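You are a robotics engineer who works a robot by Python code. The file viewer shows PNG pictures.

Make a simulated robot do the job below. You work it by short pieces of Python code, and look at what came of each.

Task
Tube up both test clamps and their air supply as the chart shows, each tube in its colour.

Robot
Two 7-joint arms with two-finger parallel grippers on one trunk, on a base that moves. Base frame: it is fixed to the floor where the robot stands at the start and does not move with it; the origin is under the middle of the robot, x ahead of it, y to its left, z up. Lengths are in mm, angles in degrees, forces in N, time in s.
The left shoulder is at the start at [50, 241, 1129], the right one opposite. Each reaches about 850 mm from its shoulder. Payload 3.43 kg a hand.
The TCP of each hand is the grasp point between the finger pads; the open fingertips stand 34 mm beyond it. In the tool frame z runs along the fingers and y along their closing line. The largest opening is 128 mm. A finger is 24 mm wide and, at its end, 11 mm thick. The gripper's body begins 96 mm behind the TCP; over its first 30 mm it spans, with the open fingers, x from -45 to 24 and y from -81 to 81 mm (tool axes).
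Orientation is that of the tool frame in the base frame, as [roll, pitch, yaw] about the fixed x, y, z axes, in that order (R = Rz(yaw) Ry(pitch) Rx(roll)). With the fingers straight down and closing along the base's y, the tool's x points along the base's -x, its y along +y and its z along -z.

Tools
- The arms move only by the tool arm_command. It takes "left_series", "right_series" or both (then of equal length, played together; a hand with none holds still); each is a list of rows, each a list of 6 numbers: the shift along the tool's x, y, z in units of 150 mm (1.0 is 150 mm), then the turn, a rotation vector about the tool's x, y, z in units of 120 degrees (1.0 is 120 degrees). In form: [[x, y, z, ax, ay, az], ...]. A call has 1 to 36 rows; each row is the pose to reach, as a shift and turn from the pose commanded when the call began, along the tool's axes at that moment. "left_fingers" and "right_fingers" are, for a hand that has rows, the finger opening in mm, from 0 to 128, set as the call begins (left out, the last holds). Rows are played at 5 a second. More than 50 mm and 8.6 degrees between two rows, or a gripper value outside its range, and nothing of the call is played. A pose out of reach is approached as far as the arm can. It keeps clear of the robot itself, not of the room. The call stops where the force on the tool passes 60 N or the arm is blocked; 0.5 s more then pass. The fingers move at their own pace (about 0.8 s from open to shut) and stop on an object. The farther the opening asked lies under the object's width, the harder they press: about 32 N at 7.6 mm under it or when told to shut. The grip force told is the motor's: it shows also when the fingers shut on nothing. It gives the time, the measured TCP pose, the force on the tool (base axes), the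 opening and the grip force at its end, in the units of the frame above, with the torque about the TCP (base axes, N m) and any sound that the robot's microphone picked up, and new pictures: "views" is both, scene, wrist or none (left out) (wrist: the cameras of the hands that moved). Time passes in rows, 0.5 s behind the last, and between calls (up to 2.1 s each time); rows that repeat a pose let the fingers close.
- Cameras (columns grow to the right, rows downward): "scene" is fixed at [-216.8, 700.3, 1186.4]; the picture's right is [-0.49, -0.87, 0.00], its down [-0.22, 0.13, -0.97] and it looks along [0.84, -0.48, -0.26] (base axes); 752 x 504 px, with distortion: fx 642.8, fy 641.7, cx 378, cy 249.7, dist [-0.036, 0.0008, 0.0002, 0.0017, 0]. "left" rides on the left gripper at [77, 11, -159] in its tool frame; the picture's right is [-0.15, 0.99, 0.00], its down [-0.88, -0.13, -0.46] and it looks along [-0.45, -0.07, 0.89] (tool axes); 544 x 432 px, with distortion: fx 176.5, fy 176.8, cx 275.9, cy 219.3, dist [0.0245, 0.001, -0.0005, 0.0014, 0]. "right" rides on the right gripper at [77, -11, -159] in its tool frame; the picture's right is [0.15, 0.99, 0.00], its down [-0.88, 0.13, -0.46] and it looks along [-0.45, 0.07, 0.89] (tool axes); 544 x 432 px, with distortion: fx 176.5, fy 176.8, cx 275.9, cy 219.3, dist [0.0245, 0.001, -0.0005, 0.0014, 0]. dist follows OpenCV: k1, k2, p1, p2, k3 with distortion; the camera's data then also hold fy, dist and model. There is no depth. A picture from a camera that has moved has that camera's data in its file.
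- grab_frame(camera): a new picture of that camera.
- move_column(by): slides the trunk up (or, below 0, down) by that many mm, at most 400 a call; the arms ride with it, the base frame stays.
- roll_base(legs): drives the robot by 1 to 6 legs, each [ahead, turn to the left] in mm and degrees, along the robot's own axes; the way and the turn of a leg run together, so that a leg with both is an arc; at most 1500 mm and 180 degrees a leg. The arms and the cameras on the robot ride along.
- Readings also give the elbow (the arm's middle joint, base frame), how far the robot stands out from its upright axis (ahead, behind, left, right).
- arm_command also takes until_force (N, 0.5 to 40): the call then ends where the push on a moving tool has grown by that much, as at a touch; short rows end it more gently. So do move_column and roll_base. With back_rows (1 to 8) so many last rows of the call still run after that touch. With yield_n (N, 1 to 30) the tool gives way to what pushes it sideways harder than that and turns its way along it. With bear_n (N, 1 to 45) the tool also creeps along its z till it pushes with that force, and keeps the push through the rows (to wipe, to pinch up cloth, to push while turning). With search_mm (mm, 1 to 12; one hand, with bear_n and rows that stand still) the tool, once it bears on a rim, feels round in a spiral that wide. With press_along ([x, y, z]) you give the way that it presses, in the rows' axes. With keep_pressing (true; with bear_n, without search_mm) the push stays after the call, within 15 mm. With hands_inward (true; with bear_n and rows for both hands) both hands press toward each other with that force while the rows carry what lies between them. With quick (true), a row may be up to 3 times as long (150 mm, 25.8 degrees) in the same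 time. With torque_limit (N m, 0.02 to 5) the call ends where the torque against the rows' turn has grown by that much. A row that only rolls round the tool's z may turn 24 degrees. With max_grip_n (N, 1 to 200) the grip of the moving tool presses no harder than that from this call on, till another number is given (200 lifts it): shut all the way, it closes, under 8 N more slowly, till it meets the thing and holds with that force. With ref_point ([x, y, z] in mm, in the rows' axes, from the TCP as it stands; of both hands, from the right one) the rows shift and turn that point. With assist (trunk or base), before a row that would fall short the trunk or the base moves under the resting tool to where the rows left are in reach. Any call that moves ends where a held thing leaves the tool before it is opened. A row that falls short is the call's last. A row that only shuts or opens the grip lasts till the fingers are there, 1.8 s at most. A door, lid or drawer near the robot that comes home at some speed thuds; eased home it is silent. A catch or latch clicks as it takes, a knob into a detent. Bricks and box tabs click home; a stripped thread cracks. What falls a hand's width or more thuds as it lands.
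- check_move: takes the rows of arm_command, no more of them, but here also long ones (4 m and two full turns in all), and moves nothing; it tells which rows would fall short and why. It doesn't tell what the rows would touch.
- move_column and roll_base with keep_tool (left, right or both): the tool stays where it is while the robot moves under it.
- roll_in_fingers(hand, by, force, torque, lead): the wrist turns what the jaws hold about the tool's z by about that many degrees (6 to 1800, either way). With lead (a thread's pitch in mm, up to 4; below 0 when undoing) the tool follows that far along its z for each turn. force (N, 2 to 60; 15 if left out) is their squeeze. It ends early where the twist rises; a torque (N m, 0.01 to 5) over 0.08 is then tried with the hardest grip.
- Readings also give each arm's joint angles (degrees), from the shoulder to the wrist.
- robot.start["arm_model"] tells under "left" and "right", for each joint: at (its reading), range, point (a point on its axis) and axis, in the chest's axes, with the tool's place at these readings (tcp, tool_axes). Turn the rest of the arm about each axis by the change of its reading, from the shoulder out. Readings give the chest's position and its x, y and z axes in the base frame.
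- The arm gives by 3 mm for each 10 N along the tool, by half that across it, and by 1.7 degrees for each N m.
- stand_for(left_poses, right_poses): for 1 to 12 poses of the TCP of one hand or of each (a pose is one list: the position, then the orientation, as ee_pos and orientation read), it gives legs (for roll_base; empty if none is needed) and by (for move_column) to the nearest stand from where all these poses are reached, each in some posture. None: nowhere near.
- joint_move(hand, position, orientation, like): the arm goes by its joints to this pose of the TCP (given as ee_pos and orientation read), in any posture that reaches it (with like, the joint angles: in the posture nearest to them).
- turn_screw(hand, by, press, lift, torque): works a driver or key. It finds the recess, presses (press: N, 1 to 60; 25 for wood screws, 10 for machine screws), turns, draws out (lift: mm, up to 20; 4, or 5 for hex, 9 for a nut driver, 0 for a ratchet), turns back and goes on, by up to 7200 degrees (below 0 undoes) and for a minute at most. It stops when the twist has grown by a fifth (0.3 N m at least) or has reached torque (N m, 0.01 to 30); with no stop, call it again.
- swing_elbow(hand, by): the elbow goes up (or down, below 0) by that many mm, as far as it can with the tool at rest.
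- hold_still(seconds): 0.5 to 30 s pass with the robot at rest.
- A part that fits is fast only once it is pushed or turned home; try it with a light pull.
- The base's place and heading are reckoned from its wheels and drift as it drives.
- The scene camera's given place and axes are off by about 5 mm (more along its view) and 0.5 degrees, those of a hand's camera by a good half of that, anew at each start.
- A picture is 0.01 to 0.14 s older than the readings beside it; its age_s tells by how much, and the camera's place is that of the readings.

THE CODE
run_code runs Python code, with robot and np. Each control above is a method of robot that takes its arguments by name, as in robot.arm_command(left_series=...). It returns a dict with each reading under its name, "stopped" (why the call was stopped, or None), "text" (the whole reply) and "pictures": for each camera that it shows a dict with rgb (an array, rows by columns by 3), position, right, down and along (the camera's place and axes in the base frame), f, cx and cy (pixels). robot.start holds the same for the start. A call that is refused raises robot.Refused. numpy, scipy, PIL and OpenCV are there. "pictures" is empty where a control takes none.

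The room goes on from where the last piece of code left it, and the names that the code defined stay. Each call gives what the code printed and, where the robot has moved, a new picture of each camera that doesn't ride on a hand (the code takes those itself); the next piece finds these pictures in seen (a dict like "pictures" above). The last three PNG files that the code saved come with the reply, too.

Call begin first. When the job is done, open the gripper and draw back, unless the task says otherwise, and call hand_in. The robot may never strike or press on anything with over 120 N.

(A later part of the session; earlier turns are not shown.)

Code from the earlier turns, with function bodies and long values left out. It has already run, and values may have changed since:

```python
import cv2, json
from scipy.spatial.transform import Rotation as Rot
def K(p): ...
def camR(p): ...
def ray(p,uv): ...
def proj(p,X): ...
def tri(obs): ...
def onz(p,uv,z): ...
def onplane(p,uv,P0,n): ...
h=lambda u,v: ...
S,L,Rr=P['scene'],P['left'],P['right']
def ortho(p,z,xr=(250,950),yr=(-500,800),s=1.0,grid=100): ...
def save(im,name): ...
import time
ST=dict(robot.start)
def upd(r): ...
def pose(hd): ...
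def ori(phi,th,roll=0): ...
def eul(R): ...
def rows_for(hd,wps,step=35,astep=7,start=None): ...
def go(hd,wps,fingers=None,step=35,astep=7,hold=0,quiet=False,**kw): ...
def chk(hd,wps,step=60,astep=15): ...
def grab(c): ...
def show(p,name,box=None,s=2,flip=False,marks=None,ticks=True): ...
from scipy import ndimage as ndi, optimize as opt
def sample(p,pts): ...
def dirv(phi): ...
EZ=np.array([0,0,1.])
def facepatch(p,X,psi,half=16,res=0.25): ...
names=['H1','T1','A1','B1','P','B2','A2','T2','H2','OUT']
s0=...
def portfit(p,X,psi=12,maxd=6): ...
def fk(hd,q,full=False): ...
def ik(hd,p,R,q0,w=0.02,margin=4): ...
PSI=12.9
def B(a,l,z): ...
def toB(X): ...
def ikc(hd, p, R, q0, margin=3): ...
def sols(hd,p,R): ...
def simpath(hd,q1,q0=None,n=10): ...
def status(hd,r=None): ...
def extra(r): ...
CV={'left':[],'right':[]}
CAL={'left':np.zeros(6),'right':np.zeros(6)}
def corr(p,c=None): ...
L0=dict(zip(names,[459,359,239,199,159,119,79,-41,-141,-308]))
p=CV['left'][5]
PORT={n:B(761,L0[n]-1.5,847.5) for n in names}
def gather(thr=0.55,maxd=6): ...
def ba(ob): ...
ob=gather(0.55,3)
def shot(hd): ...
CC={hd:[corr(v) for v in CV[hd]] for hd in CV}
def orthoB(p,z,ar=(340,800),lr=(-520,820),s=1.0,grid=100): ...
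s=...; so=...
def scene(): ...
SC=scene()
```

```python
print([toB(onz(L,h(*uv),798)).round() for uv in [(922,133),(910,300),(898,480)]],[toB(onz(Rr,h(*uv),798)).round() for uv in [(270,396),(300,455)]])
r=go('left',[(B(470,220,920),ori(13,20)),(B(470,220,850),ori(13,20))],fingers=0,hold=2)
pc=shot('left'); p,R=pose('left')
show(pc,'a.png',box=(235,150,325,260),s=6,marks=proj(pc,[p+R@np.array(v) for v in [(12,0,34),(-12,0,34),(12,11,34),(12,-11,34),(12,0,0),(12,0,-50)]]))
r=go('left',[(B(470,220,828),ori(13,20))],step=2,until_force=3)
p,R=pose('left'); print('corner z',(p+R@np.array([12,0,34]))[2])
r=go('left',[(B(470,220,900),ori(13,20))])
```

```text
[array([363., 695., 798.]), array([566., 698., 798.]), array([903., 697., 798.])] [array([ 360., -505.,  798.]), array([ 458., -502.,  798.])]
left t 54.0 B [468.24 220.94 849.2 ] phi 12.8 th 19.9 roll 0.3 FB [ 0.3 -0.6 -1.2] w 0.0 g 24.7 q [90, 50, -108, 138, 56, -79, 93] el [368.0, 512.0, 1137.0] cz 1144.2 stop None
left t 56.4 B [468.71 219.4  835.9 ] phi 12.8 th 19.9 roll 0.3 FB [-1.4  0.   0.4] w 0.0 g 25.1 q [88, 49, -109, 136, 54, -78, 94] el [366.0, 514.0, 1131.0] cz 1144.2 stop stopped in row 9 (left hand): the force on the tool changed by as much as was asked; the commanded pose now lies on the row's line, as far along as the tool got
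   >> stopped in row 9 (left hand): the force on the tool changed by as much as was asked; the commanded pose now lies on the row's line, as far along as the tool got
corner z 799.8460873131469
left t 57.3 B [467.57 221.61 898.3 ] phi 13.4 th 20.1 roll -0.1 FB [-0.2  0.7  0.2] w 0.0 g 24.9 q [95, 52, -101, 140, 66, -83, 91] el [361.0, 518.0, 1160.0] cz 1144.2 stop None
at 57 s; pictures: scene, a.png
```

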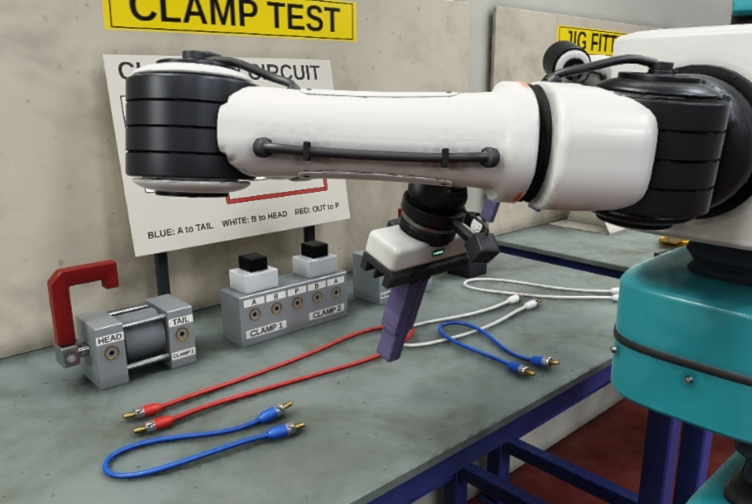

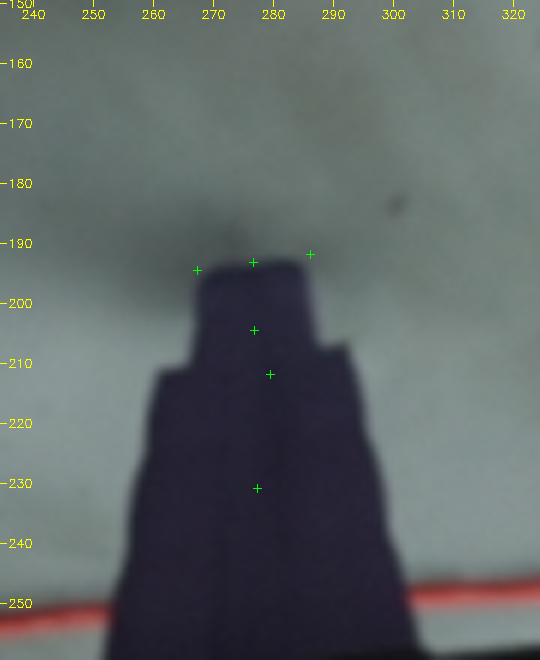

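```python
ZT=799.6
# plug model, s measured back from the stem tip: (s, radius) profiles
PARTS={'stem':[(0,1.6),(1.5,2.5),(13,2.5)],'collar':[(13,6),(14,6.8),(24,6.8)],'body':[(24,7.2),(39,7.2),(43,5.8),(47,3.6)],'tube':[(47,3),(56,3)]}
def axis(yaw,pit): return dirv(yaw)*np.cos(np.radians(pit))+EZ*np.sin(np.radians(pit))
ANG=np.linspace(0,2*np.pi,20,endpoint=False)
def hulls(p,tip,d):
    e1=np.cross(d,EZ); e1/=np.linalg.norm(e1); e2=np.cross(d,e1)
    circ=np.outer(np.cos(ANG),e1)+np.outer(np.sin(ANG),e2); sc=-(p['position']-tip)@d
    out=[]
    for k,pr in PARTS.items():
        pts=np.vstack([tip-s*d+r*circ for s,r in pr]); uv=proj(p,pts).astype('f4')
        out.append((abs(np.clip(sc,pr[0][0],pr[-1][0])-sc),k,cv2.convexHull(uv)[:,0,:]))
    return [(k,hh) for _,k,hh in sorted(out,key=lambda t:-t[0])]
LAB={'stem':1,'collar':2,'body':3,'tube':3}
def render(p,tip,d,box,ss=6,sig=0.8):
    x0,y0,x1,y1=box; im=np.zeros(((y1-y0)*ss,(x1-x0)*ss),np.uint8)
    for k,hh in hulls(p,tip,d):
        cv2.fillConvexPoly(im,np.round(((hh-[x0,y0]+.5)*ss-.5)*16).astype(np.int32),LAB[k],cv2.LINE_8,4)
    return np.stack([cv2.GaussianBlur(cv2.resize((im==i).astype('f4'),(x1-x0,y1-y0),interpolation=cv2.INTER_AREA),(0,0),sig) for i in (1,2,3)],-1)
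def feats(rgb,col):
    f=rgb.astype('f4'); R,G,Bc=f[...,0],f[...,1],f[...,2]
    brass=np.clip(np.minimum(R,G*1.15)-Bc-4,0,45)/45
    if col=='red': body=np.clip(R-G-10,0,80)/80
    elif col=='blue': body=np.clip(Bc-G-12,0,65)/65
    else: body=np.clip((R-np.median(R))/(np.percentile(R,97)-np.median(R))*1.3-0.15,0,1)*(1-brass)
    return brass,body
def plugbox(p,tip,d,m=7):
    uv=np.vstack([hh for k,hh in hulls(p,tip,d)]); H,W=p['rgb'].shape[:2]
    return (int(max(0,uv[:,0].min()-m)),int(max(0,uv[:,1].min()-m)),int(min(W,uv[:,0].max()+m)),int(min(H,uv[:,1].max()+m)))
def fitplug(views,tip,yaw,pit,col,flat=False,verbose=True):
    x=np.r_[tip,yaw,pit]
    for sig,m in ((2.5,10),(0.8,6)):
        d=axis(x[3],x[4]); boxes=[plugbox(p,x[:3],d,m) for p in views]; F=[]
        for p,b in zip(views,boxes):
            br,bo=feats(p['rgb'][b[1]:b[3],b[0]:b[2]],col)
            if sig>1: br,bo=cv2.GaussianBlur(br,(0,0),2.3),cv2.GaussianBlur(bo,(0,0),2.3)
            F.append((br,bo))
        def f(x):
            d=axis(x[3],x[4]); res=[]
            for p,b,(br,bo) in zip(views,boxes,F):
                c=render(p,x[:3],d,b,sig=sig); w=1-c[...,1] if col=='white' else 1
                res+= [((c[...,0]-br)*1.5*(1-c[...,1])).ravel(),((c[...,2]-bo)*w).ravel()]
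            low=min(x[2]-14*d[2],x[2]-39*d[2])-7.2
            pr=[(low-ZT)*(3 if flat else .3),x[4]*(2 if flat else .03)]
            return np.r_[np.concatenate(res),pr]
        st=np.array([.3,.3,.3,.8,.8])
        jac=lambda x:np.stack([(f(x+np.eye(5)[i]*st[i])-f(x-np.eye(5)[i]*st[i]))/(2*st[i]) for i in range(5)],1)
        x=opt.least_squares(f,x,jac,x_scale=st,max_nfev=14).x
    d=axis(x[3],x[4])
    if verbose: print(col,'tipB',toB(x[:3]),'yaw %.1f pitch %.1f'%(x[3],x[4]),'z of body %.1f'%(x[2]-31*d[2]))
    return x
def overlay(views,x,name=None,size=330,m=12,extra_pts=None):
    tiles=[]; d=axis(x[3],x[4])
    for p in views:
        b=plugbox(p,x[:3],d,m); c=np.array([b[0]+b[2],b[1]+b[3]])/2; hw=max(b[2]-b[0],b[3]-b[1])/2; s=size/(2*hw)
        M=np.array([[s,0,size/2-s*c[0]],[0,s,size/2-s*c[1]]]); t=cv2.warpAffine(np.ascontiguousarray(p['rgb']),M,(size,size),flags=cv2.INTER_CUBIC)
        for k,hh in hulls(p,x[:3],d):
            if k!='tube': cv2.polylines(t,[np.round((hh*s+M[:,2])*16).astype(np.int32)],True,(0,255,0),1,cv2.LINE_AA,4)
        if extra_pts is not None:
            for uv in np.atleast_2d(proj(p,extra_pts)): cv2.drawMarker(t,tuple(int(round(v)) for v in uv*s+M[:,2]),(255,0,255),0,11)
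        tiles.append(t)
    im=np.hstack(tiles)
    if name: save(im,name)
    return im
t0=time.time()
vs=[CC['left'][0],CC['left'][1],SC]
xr1=fitplug(vs,B(662,487,807),107,0,'red'); a=overlay(vs,xr1)
vs=[CC['left'][0],CC['left'][3],SC]
xr2=fitplug(vs,B(622,489,807),107,0,'red'); b=overlay(vs,xr2)
vs=[CC['left'][0],CC['left'][2],SC]
xb1=fitplug(vs,B(545,320,812),-82,5,'blue'); c=overlay(vs,xb1)
save(np.vstack([a,b,c]),'a.png'); print(time.time()-t0)
```

```text
red tipB [660.38 485.6  808.01] yaw 98.2 pitch 1.1 z of body 807.4
red tipB [621.99 488.33 806.28] yaw 98.1 pitch -0.7 z of body 806.6
blue tipB [543.58 321.46 814.47] yaw -84.1 pitch 10.6 z of body 808.7
5.3615381717681885
at 57 s; pictures: a.png
```

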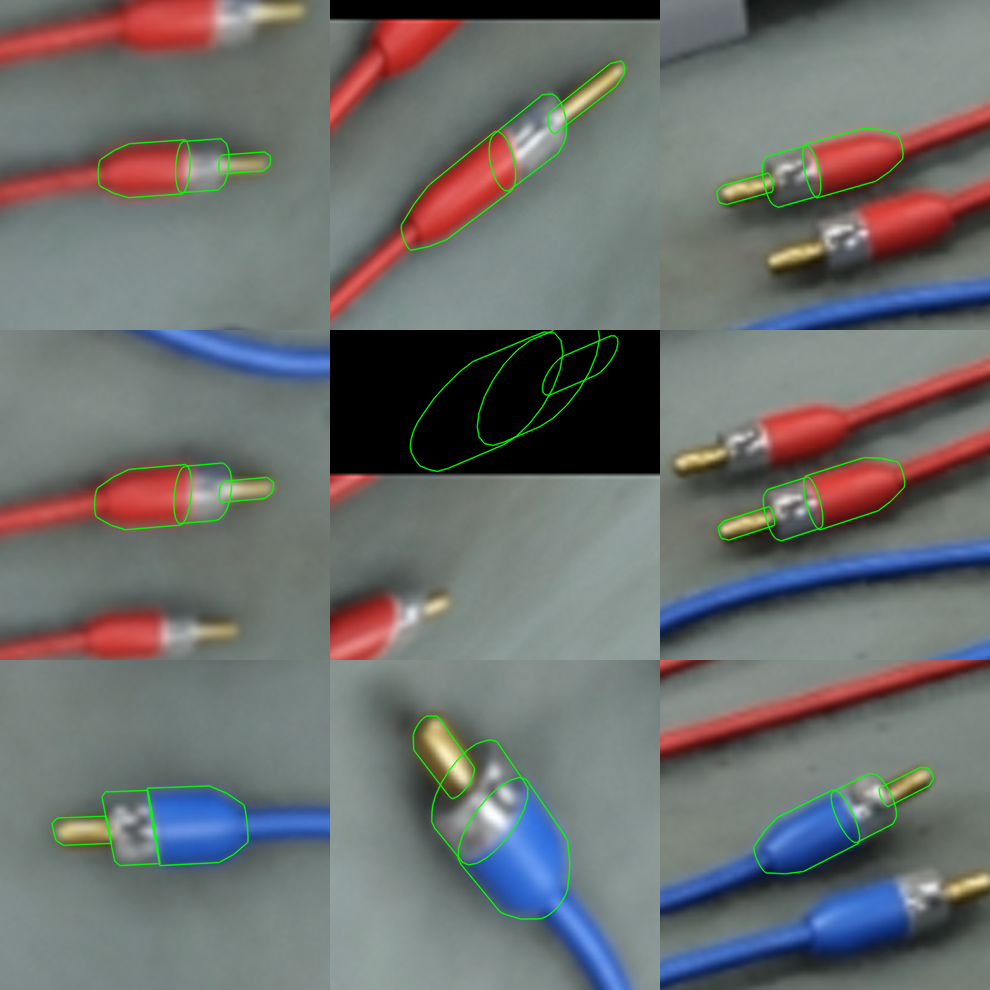

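```python
TH=15; SG=30
def grasp_pose(x,th=TH,sg=SG,clear=1.3):
    d=axis(x[3],x[4]); R=ori(x[3],th+x[4]); G=x[:3]-sg*d
    # slide along tool z till the lowest finger corner is `clear` above the bench (or the axis is 7 mm up the pad)
    low=min((R@np.array([12,0,0]))[2],(R@np.array([-12,0,0]))[2])
    up=(G[2]+low-(ZT+clear))/(-R[2,2]); up=min(up,8)
    return G-(34-up)*R[:,2],R
def fine(hd,X,R,tol=0.6,n=3,**kw):
    for i in range(n):
        p,R0=pose(hd); e=np.linalg.norm(p-X); ea=np.degrees(np.linalg.norm(Rot.from_matrix(R0.T@R).as_rotvec()))
        if e<tol and ea<0.4: break
        r=go(hd,[(X,R)],step=15,hold=2,quiet=True,**kw)
        if r['stopped']: break
    status(hd)
X,R=grasp_pose(xr1); print(toB(X))
r=go('left',[(B(600,400,930),ori(60,15)),(X+50*EZ,R)],fingers=34,hold=2)
v=shot('left'); vs=[v,CC['left'][1],SC]
xr1=fitplug(vs,xr1[:3],xr1[3],xr1[4],'red'); overlay(vs,xr1,'a.png')
```

```text
[657.25 447.26 836.89]
left t 60.3 B [661.95 446.8  888.4 ] phi 98.0 th 15.8 roll 0.1 FB [-0.5 -0.9 -0.3] w 34.1 g 0.1 q [91, 46, -98, 72, 78, -89, 113] el [380.0, 496.0, 1154.0] cz 1150.7 stop None
red tipB [660.25 485.63 808.19] yaw 98.7 pitch 1.9 z of body 807.2
at 60 s; pictures: scene, a.png
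```

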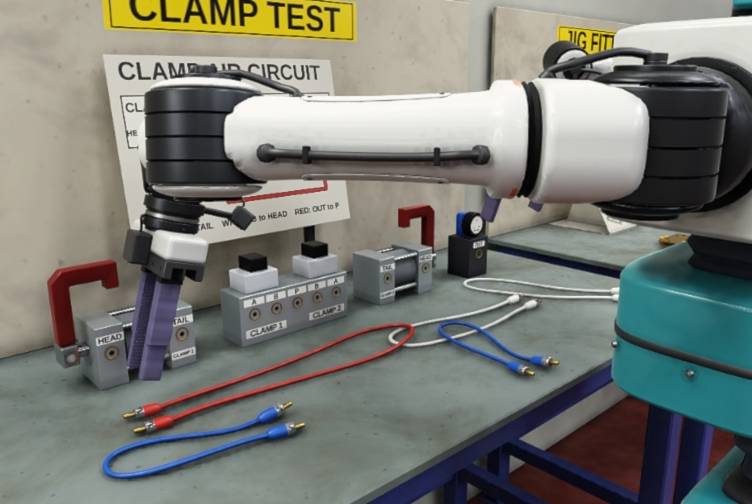

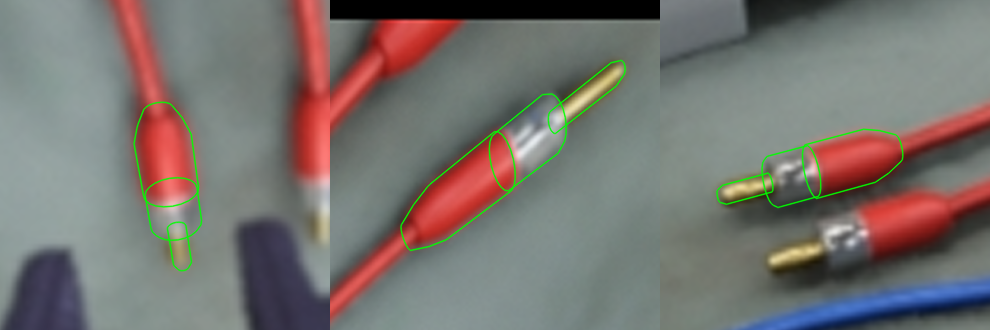

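```python
_go=go
def go(hd,wps,fingers=None,step=35,astep=7,hold=2,quiet=False,**kw): return _go(hd,wps,fingers,step,astep,hold,quiet,**kw)
def grip(hd,w,n=4,**kw):
    r=upd(robot.arm_command(**{hd+'_series':[[0]*6]*n,hd+'_fingers':w},**kw)); status(hd); extra(r); return r
def descend(hd,X,R,h=14):
    go(hd,[(X+h*EZ,R)],step=20,quiet=True); fine(hd,X+h*EZ,R,tol=0.8,n=1)
    r=go(hd,[(X,R)],step=4,until_force=4,quiet=True)
    if not r['stopped']: fine(hd,X,R,n=1,until_force=4)
    else: status(hd)
    print('err',toB(pose(hd)[0]-X))
HELD={}
def sethold(hd,x):
    p,R=pose(hd); t=R.T@(x[:3]-p); d=R.T@axis(x[3],x[4]); print('in hand: tip',t,'d',d)
    t[1]=0; d[1]=0; d/=np.linalg.norm(d); HELD[hd]=(t,d)
def heldx(hd):
    p,R=pose(hd); t,d=HELD[hd]; D=R@d
    return np.r_[p+R@t,np.degrees(np.arctan2(D[1],D[0])),np.degrees(np.arcsin(D[2]))]
X,R=grasp_pose(xr1); descend('left',X,R)
v0=shot('left')
grip('left',0); sethold('left',xr1)
v=shot('left'); overlay([v0,v,scene()],heldx('left'),'a.png')
```

```text
left t 61.9 B [657.15 445.54 851.1 ] phi 98.9 th 17.1 roll 0.2 FB [-0.4 -0.4 -0.1] w 34.1 g 0.0 q [87, 45, -99, 72, 76, -86, 115] el [383.0, 494.0, 1133.0] cz 1150.7 stop None
left t 64.2 B [657.75 448.17 837.7 ] phi 98.8 th 16.7 roll -0.2 FB [-0.3  0.3  0.6] w 34.1 g 0.1 q [85, 45, -99, 72, 75, -84, 115] el [383.0, 492.0, 1129.0] cz 1150.7 stop None
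err [0.38 1.41 0.78]
left t 65.6 B [657.73 448.07 837.9 ] phi 98.8 th 16.7 roll -0.2 FB [0.3 0.3 0.8] w 12.7 g 31.7 q [85, 45, -99, 72, 75, -84, 115] el [381.0, 494.0, 1128.0] cz 1150.7 stop None
in hand: tip [-27.52   0.24  39.27] d [-0.97 -0.    0.26]
at 66 s; pictures: scene, a.png
```

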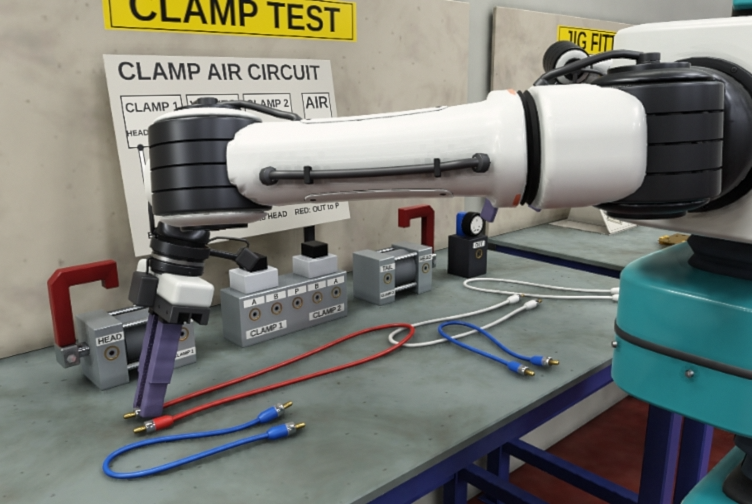

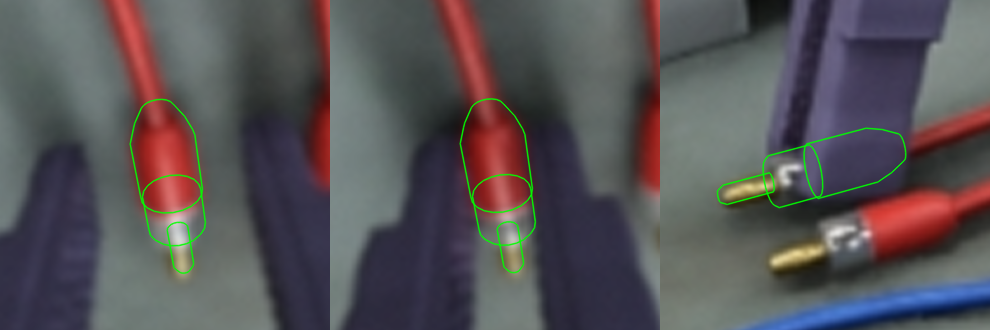

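```python
CMD={}
def cmd(hd): return CMD.get(hd) or pose(hd)
def go(hd,wps,fingers=None,step=35,astep=7,hold=2,quiet=False,gain=0.35,**kw):
    rows=rows_for(hd,wps,step,astep,start=cmd(hd)); rows+=[rows[-1]]*hold
    assert len(rows)<=36,len(rows)
    a={hd+'_series':rows}
    if fingers is not None: a[hd+'_fingers']=fingers
    p0,R0=cmd(hd); l=np.array(rows[-1]); pt=p0+R0@l[:3]*150; Rt=R0@Rot.from_rotvec(np.radians(l[3:]*120)).as_matrix()
    r=upd(robot.arm_command(**a,**kw)); p,R=pose(hd)
    if r['stopped'] or np.linalg.norm(p-pt)>5 or 'bear_n' in kw or 'yield_n' in kw:
        if not r['stopped'] and 'bear_n' not in kw: print('!! off target',toB(p-pt))
        CMD[hd]=(p,R)
    else:
        CMD[hd]=(pt+gain*(p-pt),Rt@Rot.from_rotvec(gain*Rot.from_matrix(Rt.T@R).as_rotvec()).as_matrix())
    if not quiet: status(hd)
    extra(r)
    return r
p,R=pose('left')
r=go('left',[(p+12*EZ,R),(B(655,612,850),ori(103,16))],step=12,until_force=8)
v=shot('left'); show(v,'a.png',box=(0,0,544,280),s=2)
```

```text
left t 73.2 B [654.91 610.91 849.7 ] phi 102.8 th 16.1 roll -0.5 FB [ 0.6 -0.1 -0.9] w 12.7 g 31.4 q [83, 52, -94, 50, 76, -80, 91] el [356.0, 518.0, 1125.0] cz 1150.7 stop None
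at 73 s; pictures: scene, a.png
```

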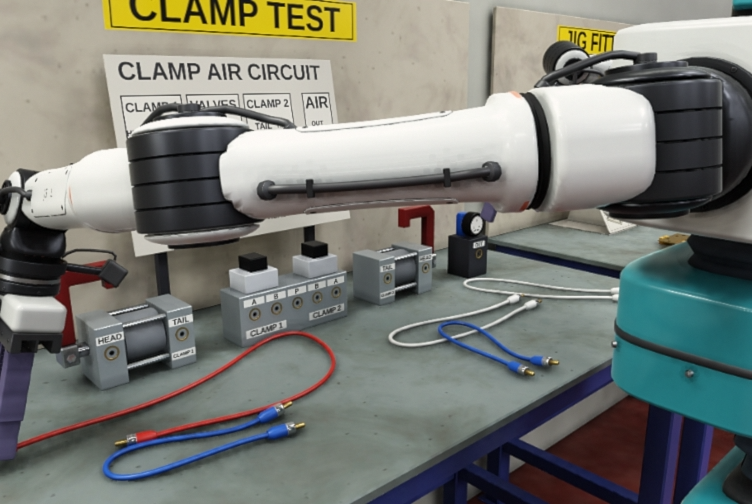

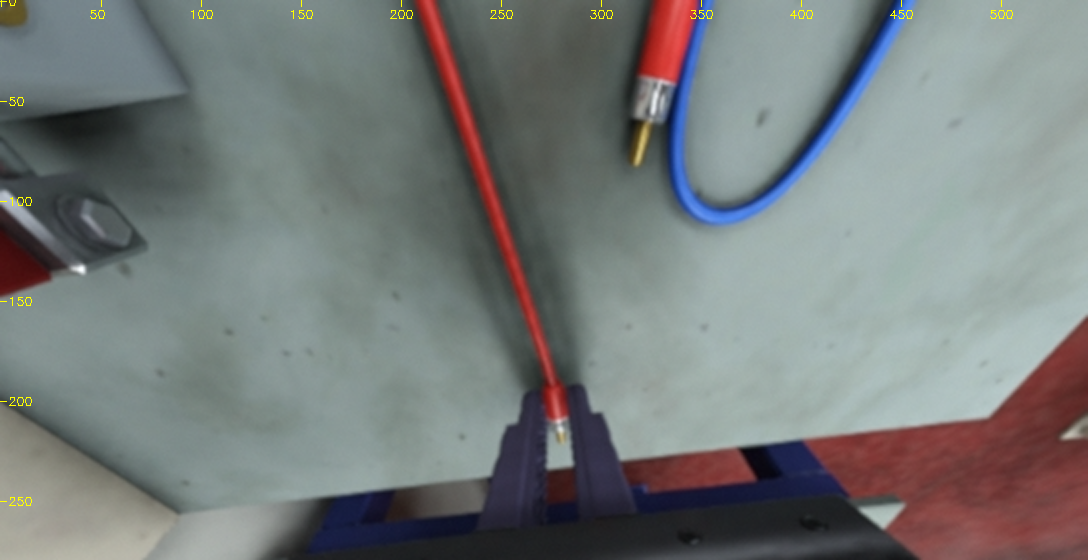

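```python
SC=scene(); save(orthoB(SC,803),'a.png')
```

```text
at 73 s; pictures: a.png
```

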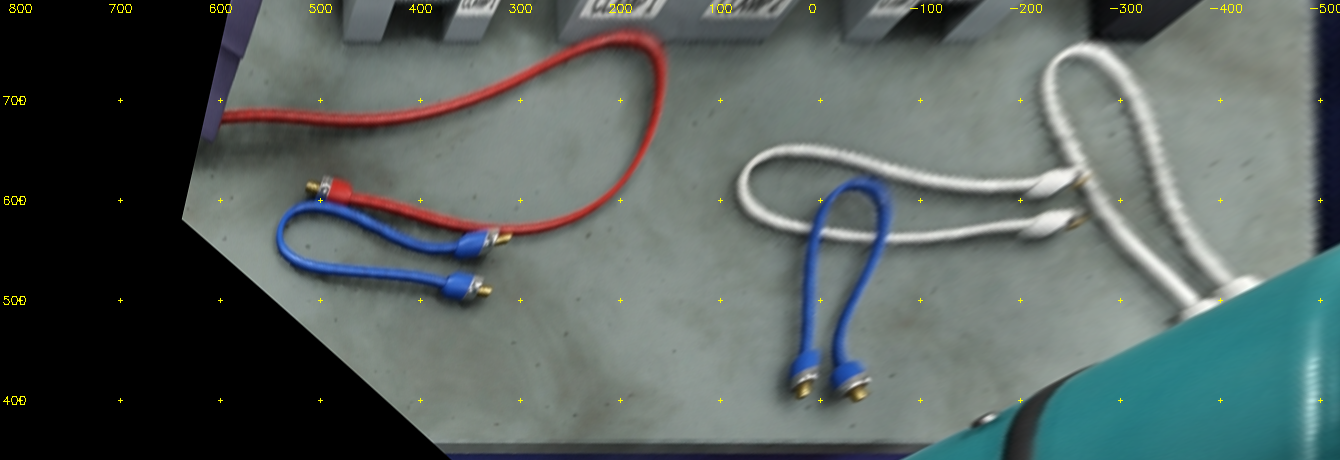

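```python
p,R=cmd('left')
r=go('left',[(np.r_[p[:2],838.5],R)],step=4,until_force=4)
grip('left',36)
r=go('left',[(np.r_[p[:2],930],R),(B(560,450,1000),ori(60,15)),(B(560,330,1010),ori(13,15))])
SC=scene(); v=shot('left'); save(np.vstack([orthoB(SC,803),orthoB(v,803)]),'a.png')
```

```text
left t 74.7 B [654.54 611.51 836.9 ] phi 102.9 th 16.1 roll -0.3 FB [-0.2  0.4  0.1] w 12.7 g 31.8 q [82, 51, -94, 48, 77, -78, 91] el [362.0, 514.0, 1125.0] cz 1154.7 stop stopped in row 5 (left hand): the force on the tool changed by as much as was asked; the commanded pose now lies on the row's line, as far along as the tool got
   >> stopped in row 5 (left hand): the force on the tool changed by as much as was asked; the commanded pose now lies on the row's line, as far along as the tool got
left t 76.1 B [654.46 611.63 836.9 ] phi 102.9 th 16.1 roll -0.3 FB [-0.   0.8  0.3] w 35.9 g 0.0 q [82, 51, -94, 48, 77, -78, 91] el [362.0, 514.0, 1125.0] cz 1154.7 stop None
left t 80.0 B [ 560.44  328.78 1011.6 ] phi 12.8 th 15.2 roll 0.0 FB [-0.3 -0.   0.2] w 35.9 g 0.1 q [102, 63, -87, 115, 88, -91, 52] el [307.0, 555.0, 1187.0] cz 1150.7 stop None
at 80 s; pictures: scene, a.png
```

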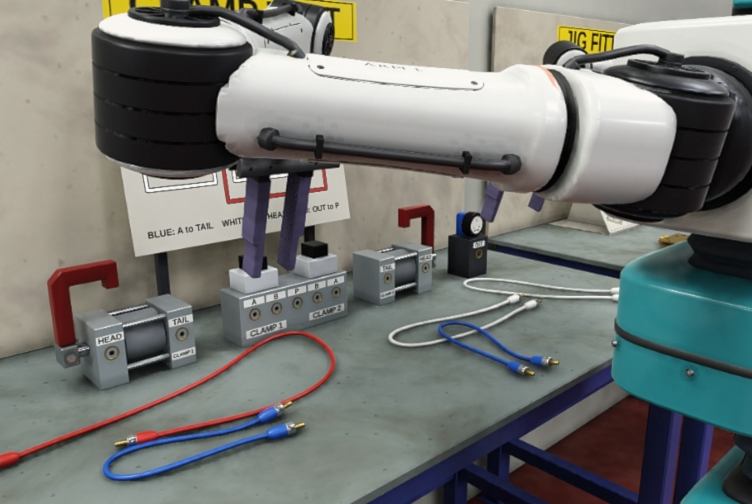

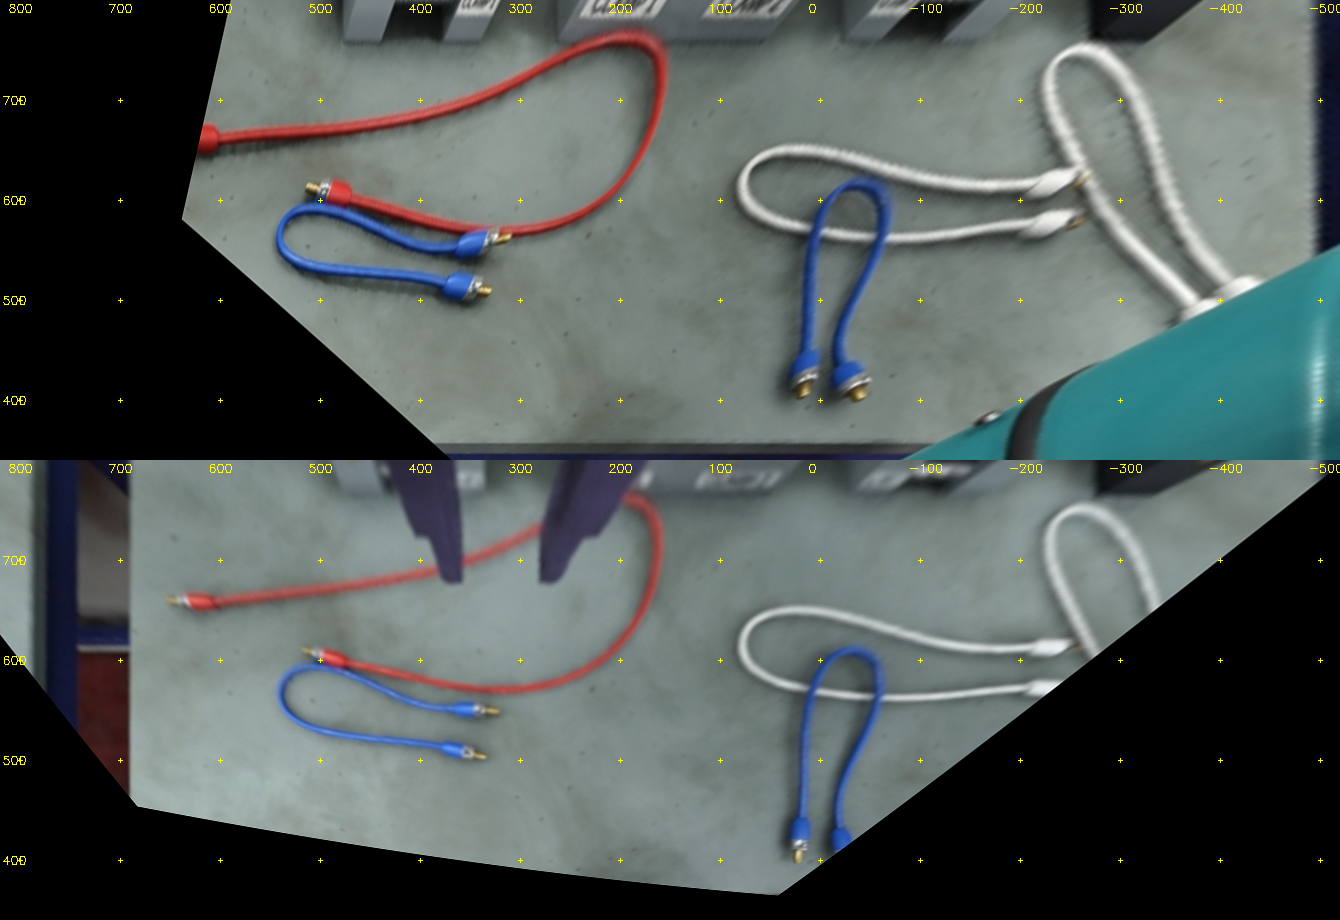

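```python
r=go('left',[(B(560,400,1020),ori(13,15))])
r=go('right',[(B(600,-100,950),ori(-30,10)),(B(606,-30,880),ori(-77,0))],fingers=26)
v=shot('right'); vb2=v
save(np.hstack([orthoB(p,808,(540,680),(-110,50),3,20) for p in (v,CC['right'][5],CC['right'][0])]),'a.png')
```

```text
left t 81.3 B [ 560.06  399.65 1019.6 ] phi 13.1 th 14.9 roll 0.2 FB [-0.2  0.2 -0.2] w 35.9 g 0.1 q [101, 71, -85, 111, 89, -92, 40] el [268.0, 575.0, 1175.0] cz 1150.7 stop None
right t 84.6 B [606.81 -30.03 879.5 ] phi -77.1 th 0.2 roll -0.2 FB [-0.2 -0.4  0.6] w 26.3 g 0.0 q [76, 19, -76, 81, -104, 97, -30] el [442.0, -275.0, 1084.0] cz 1150.7 stop None
at 85 s; pictures: scene, a.png
```

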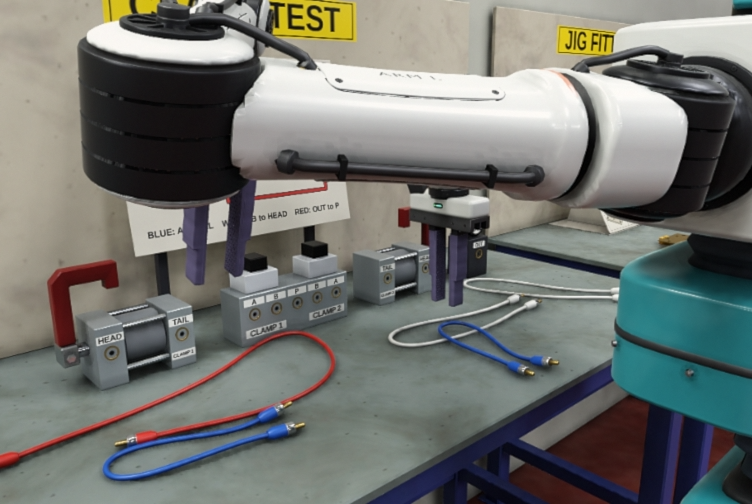

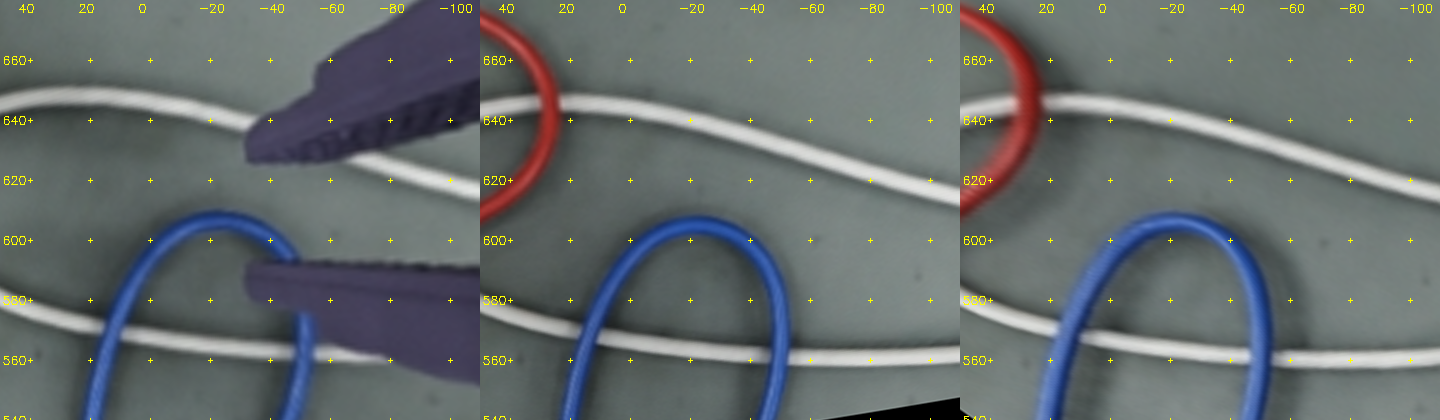

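```python
R=ori(-77,0)
r=go('right',[(B(605,-22.5,860),R)],quiet=True)
r=go('right',[(B(605,-22.5,836),R)],step=5,until_force=4)
grip('right',0,n=7,max_grip_n=14)
r=go('right',[(B(600,-22.5,870),R),(B(570,-22.5,950),R)],step=15)
v=shot('right'); show(v,'a.png',box=(0,0,544,280),s=2)
```

```text
right t 86.9 B [603.77 -20.92 835.4 ] phi -76.9 th -0.0 roll 0.1 FB [ 0.3 -0.2 -0.5] w 26.3 g 0.0 q [73, 18, -79, 80, -107, 92, -30] el [435.0, -268.0, 1067.0] cz 1150.7 stop None
right t 89.7 B [603.75 -21.02 835.4 ] phi -76.9 th -0.0 roll 0.1 FB [-0.7 -0.4  0.1] w 5.7 g 13.7 q [73, 18, -79, 80, -107, 92, -30] el [435.0, -268.0, 1067.0] cz 1150.7 stop None
right t 92.0 B [571.02 -22.35 949.6 ] phi -76.9 th -0.0 roll 0.1 FB [ 0.2 -0.2 -0.2] w 5.6 g 13.3 q [83, 21, -76, 91, -96, 101, -22] el [443.0, -288.0, 1130.0] cz 1160.3 stop None
at 92 s; pictures: scene, a.png
```

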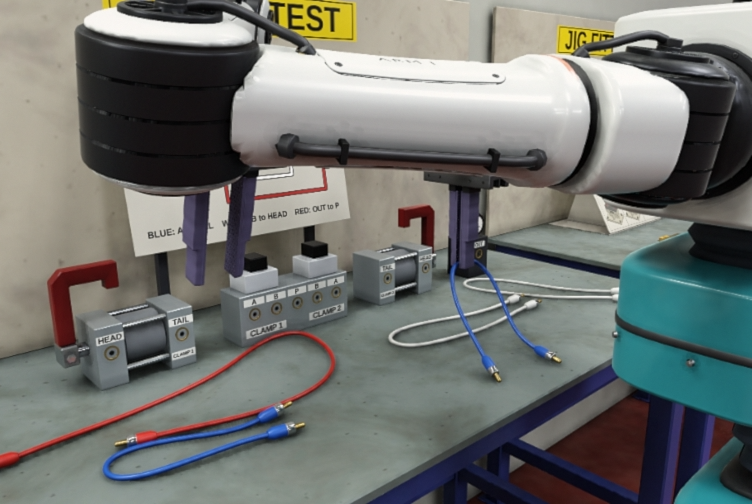

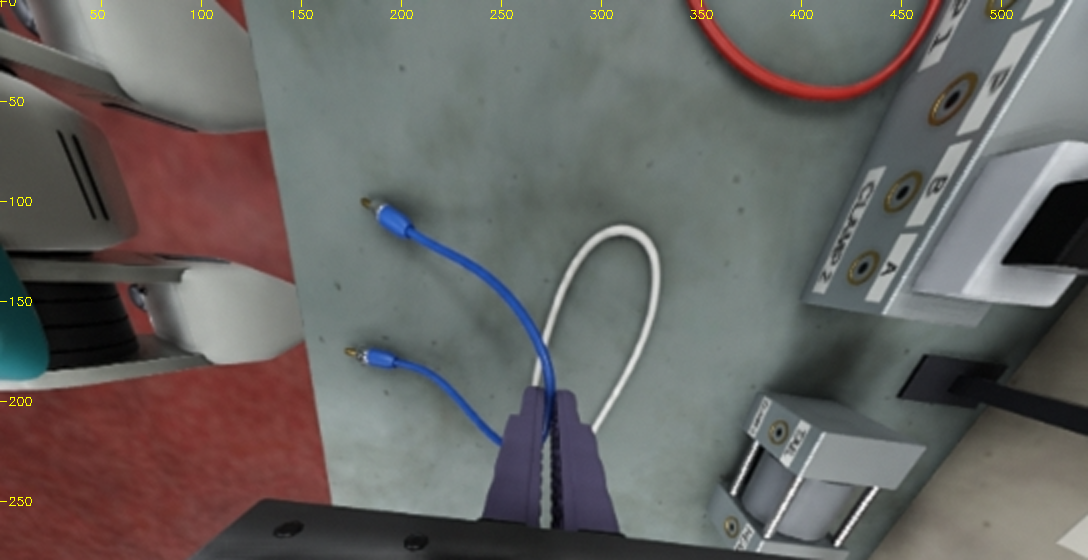

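```python
def chk(hd,wps,step=60,astep=15):
    r=robot.check_move(**{hd+'_series':rows_for(hd,wps,step,astep,start=cmd(hd))}); print(r['text']); return r
R=ori(-77,0)
wp=[(B(520,-40,1040),R),(B(520,-60,1095),R),(B(540,-200,1095),R)]
r=chk('right',wp)
if 'every row is in reach' in r['text']: r=go('right',wp,step=15,hold=4)
```

```text
every row is in reach
right t 97.2 B [ 542.09 -201.1  1093.7 ] phi -76.9 th -0.0 roll 0.1 FB [-0.2  0.7  0. ] w 5.6 g 13.2 q [112, 49, -88, 99, -73, 106, -38] el [349.0, -415.0, 1242.0] cz 1161.8 stop None
at 98 s; pictures: scene
```

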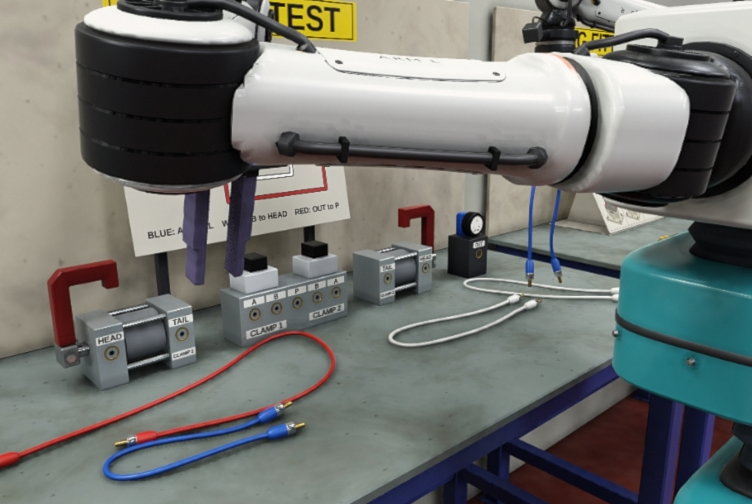

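```python
r=go('left',[(B(580,200,960),ori(13,5)),(B(614,78,880),ori(13,0))],fingers=28)
v=shot('left')
save(np.hstack([orthoB(p,803,(540,680),(-20,140),3,20) for p in (v,vb2,scene())]),'a.png')
```

```text
left t 102.9 B [614.7   78.34 881.1 ] phi 13.1 th -0.2 roll -0.2 FB [ 0.  -0.3  0.6] w 27.5 g 0.1 q [85, 12, -92, 73, 86, -86, 62] el [455.0, 332.0, 1140.0] cz 1168.6 stop None
at 104 s; pictures: scene, a.png
```

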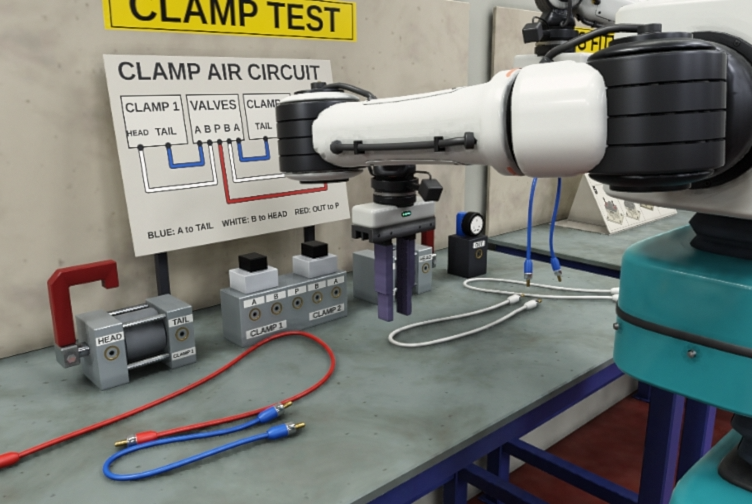

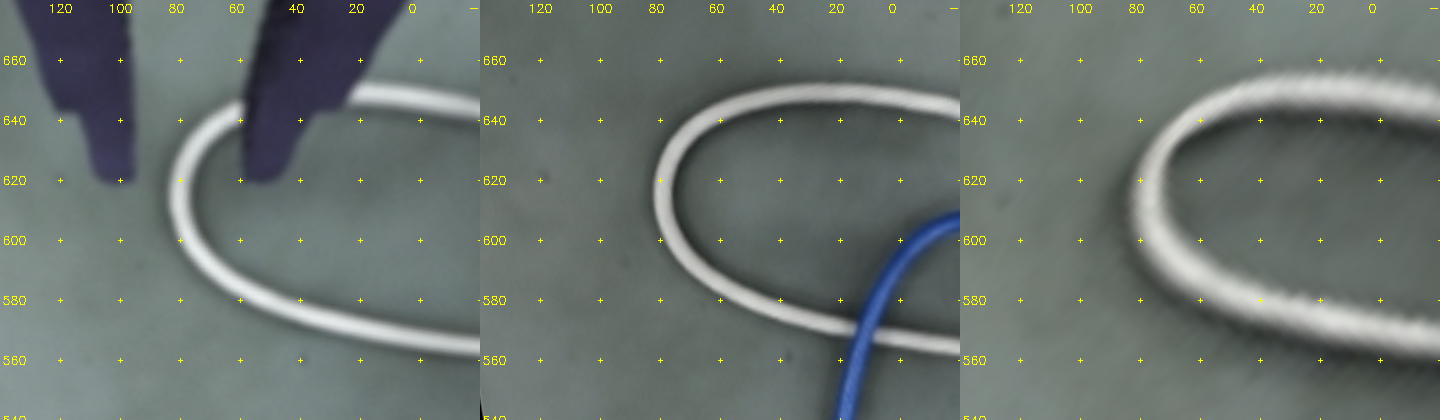

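```python
R=ori(13,0)
r=go('left',[(B(615,78,846),R)],quiet=True)
r=go('left',[(B(615,78,832),R)],step=2.5,until_force=2.5)
p,_=cmd('left'); r=go('left',[(p+0.7*EZ,R)],quiet=True,hold=1)
grip('left',0,n=7,max_grip_n=14)
wp=[(B(615,78,850),R),(B(510,130,855),ori(30,0)),(B(450,260,855),ori(25,0))]
r=chk('left',wp)
if 4<ST['left_gripper_width']<8: r=go('left',wp,step=15)
```

```text
left t 109.6 B [614.38  77.39 834.2 ] phi 13.1 th -0.1 roll -0.2 FB [-0.6  0.1  0.5] w 27.5 g 0.0 q [80, 11, -93, 71, 83, -82, 61] el [451.0, 332.0, 1116.0] cz 1168.6 stop stopped in row 7 (left hand): the force on the tool changed by as much as was asked; the commanded pose now lies on the row's line, as far along as the tool got
   >> stopped in row 7 (left hand): the force on the tool changed by as much as was asked; the commanded pose now lies on the row's line, as far along as the tool got
left t 113.6 B [614.62  77.54 834.2 ] phi 13.1 th -0.1 roll -0.2 FB [ 0.3 -0.1 -0.2] w 5.5 g 14.0 q [80, 11, -93, 71, 83, -82, 61] el [451.0, 332.0, 1116.0] cz 1168.6 stop None
every row is in reach
left t 118.8 B [449.86 262.08 854.3 ] phi 24.8 th -0.1 roll -0.0 FB [ 0.3 -1.4 -0.5] w 5.5 g 13.8 q [81, 57, -95, 126, 78, -83, 83] el [332.0, 541.0, 1131.0] cz 1164.6 stop None
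at 119 s; pictures: scene
```

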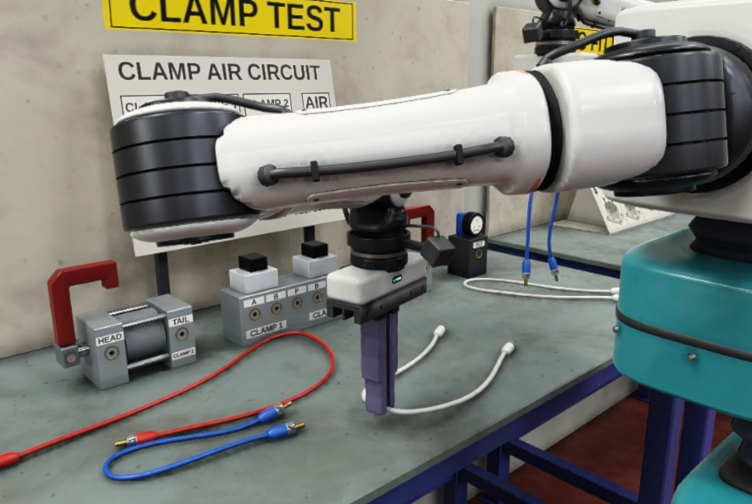

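```python
a=orthoB(scene(),803)
r=go('left',[(B(450,400,860),ori(18,0))],step=15)
b=orthoB(scene(),803); save(np.vstack([a,b]),'a.png')
```

```text
left t 121.4 B [449.16 400.53 860.4 ] phi 18.2 th 0.1 roll -0.2 FB [ 0.2 -0.  -0.5] w 5.5 g 13.5 q [80, 80, -94, 122, 81, -79, 49] el [222.0, 589.0, 1157.0] cz 1167.7 stop None
at 121 s; pictures: scene, a.png
```

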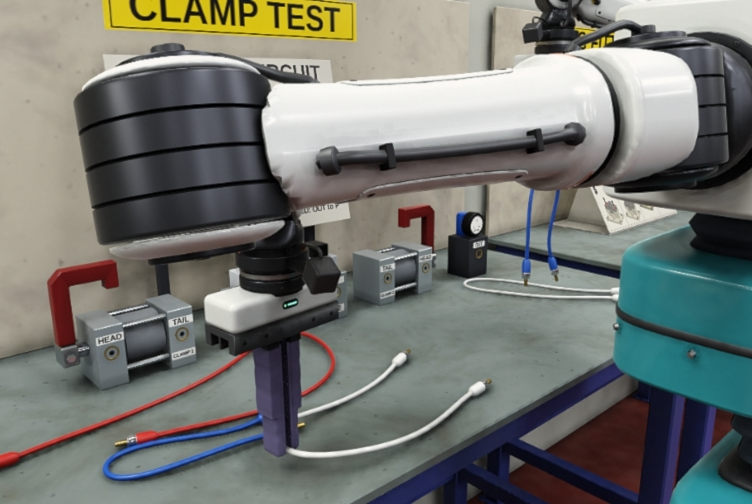

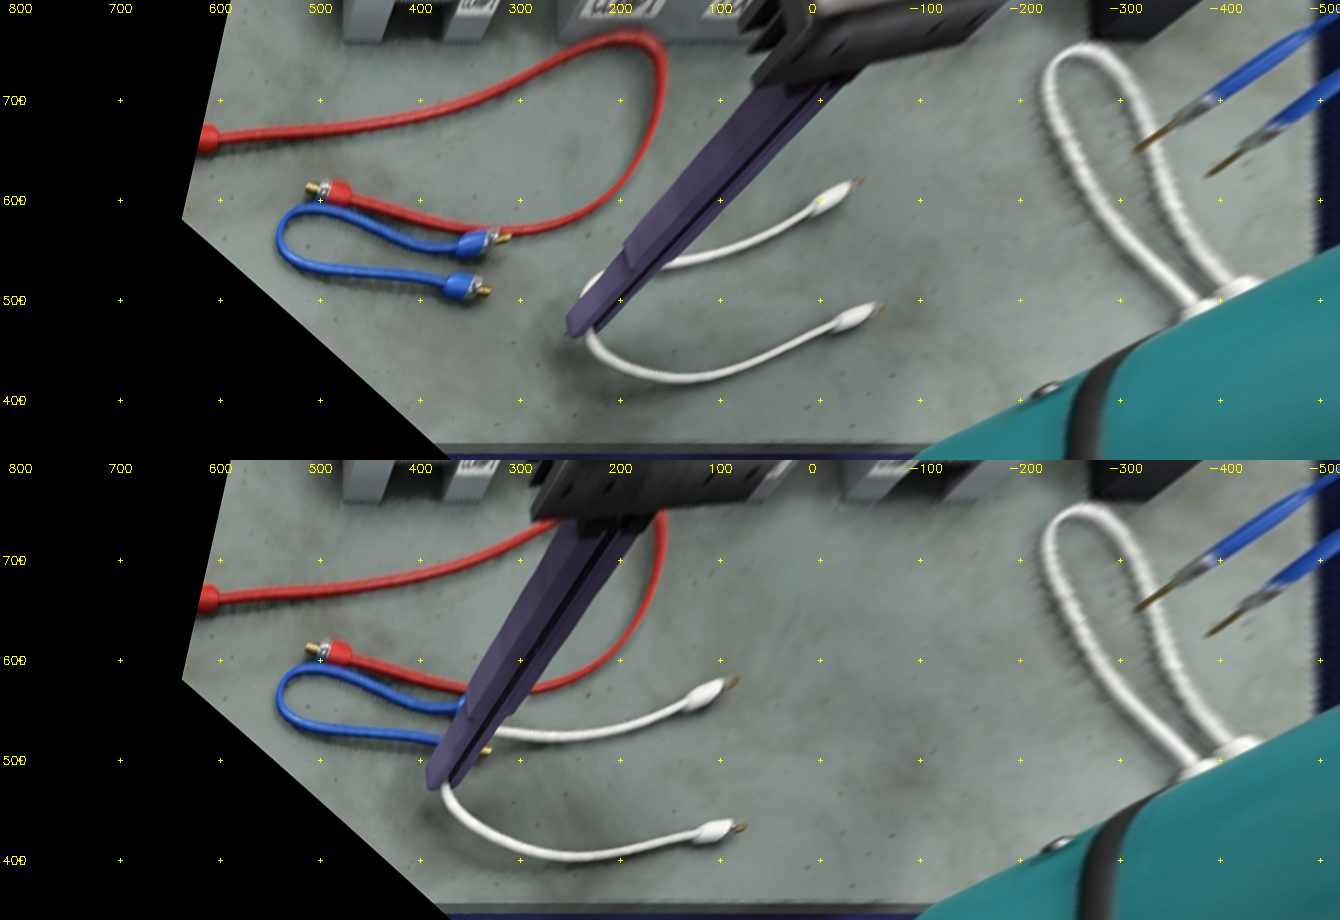

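```python
r=go('left',[(B(436,450,860),ori(16,0)),(B(434,545,855),ori(16,0))],step=15)
v=shot('left'); save(np.vstack([orthoB(scene(),803),orthoB(v,803,ar=(300,600))]),'a.png')
```

```text
left t 124.1 B [434.11 545.35 856.  ] phi 15.9 th 0.2 roll 0.3 FB [ 0.6 -0.6 -0.6] w 5.5 g 13.0 q [77, 94, -92, 108, 86, -76, 18] el [147.0, 602.0, 1168.0] cz 1167.7 stop None
at 124 s; pictures: scene, a.png
```

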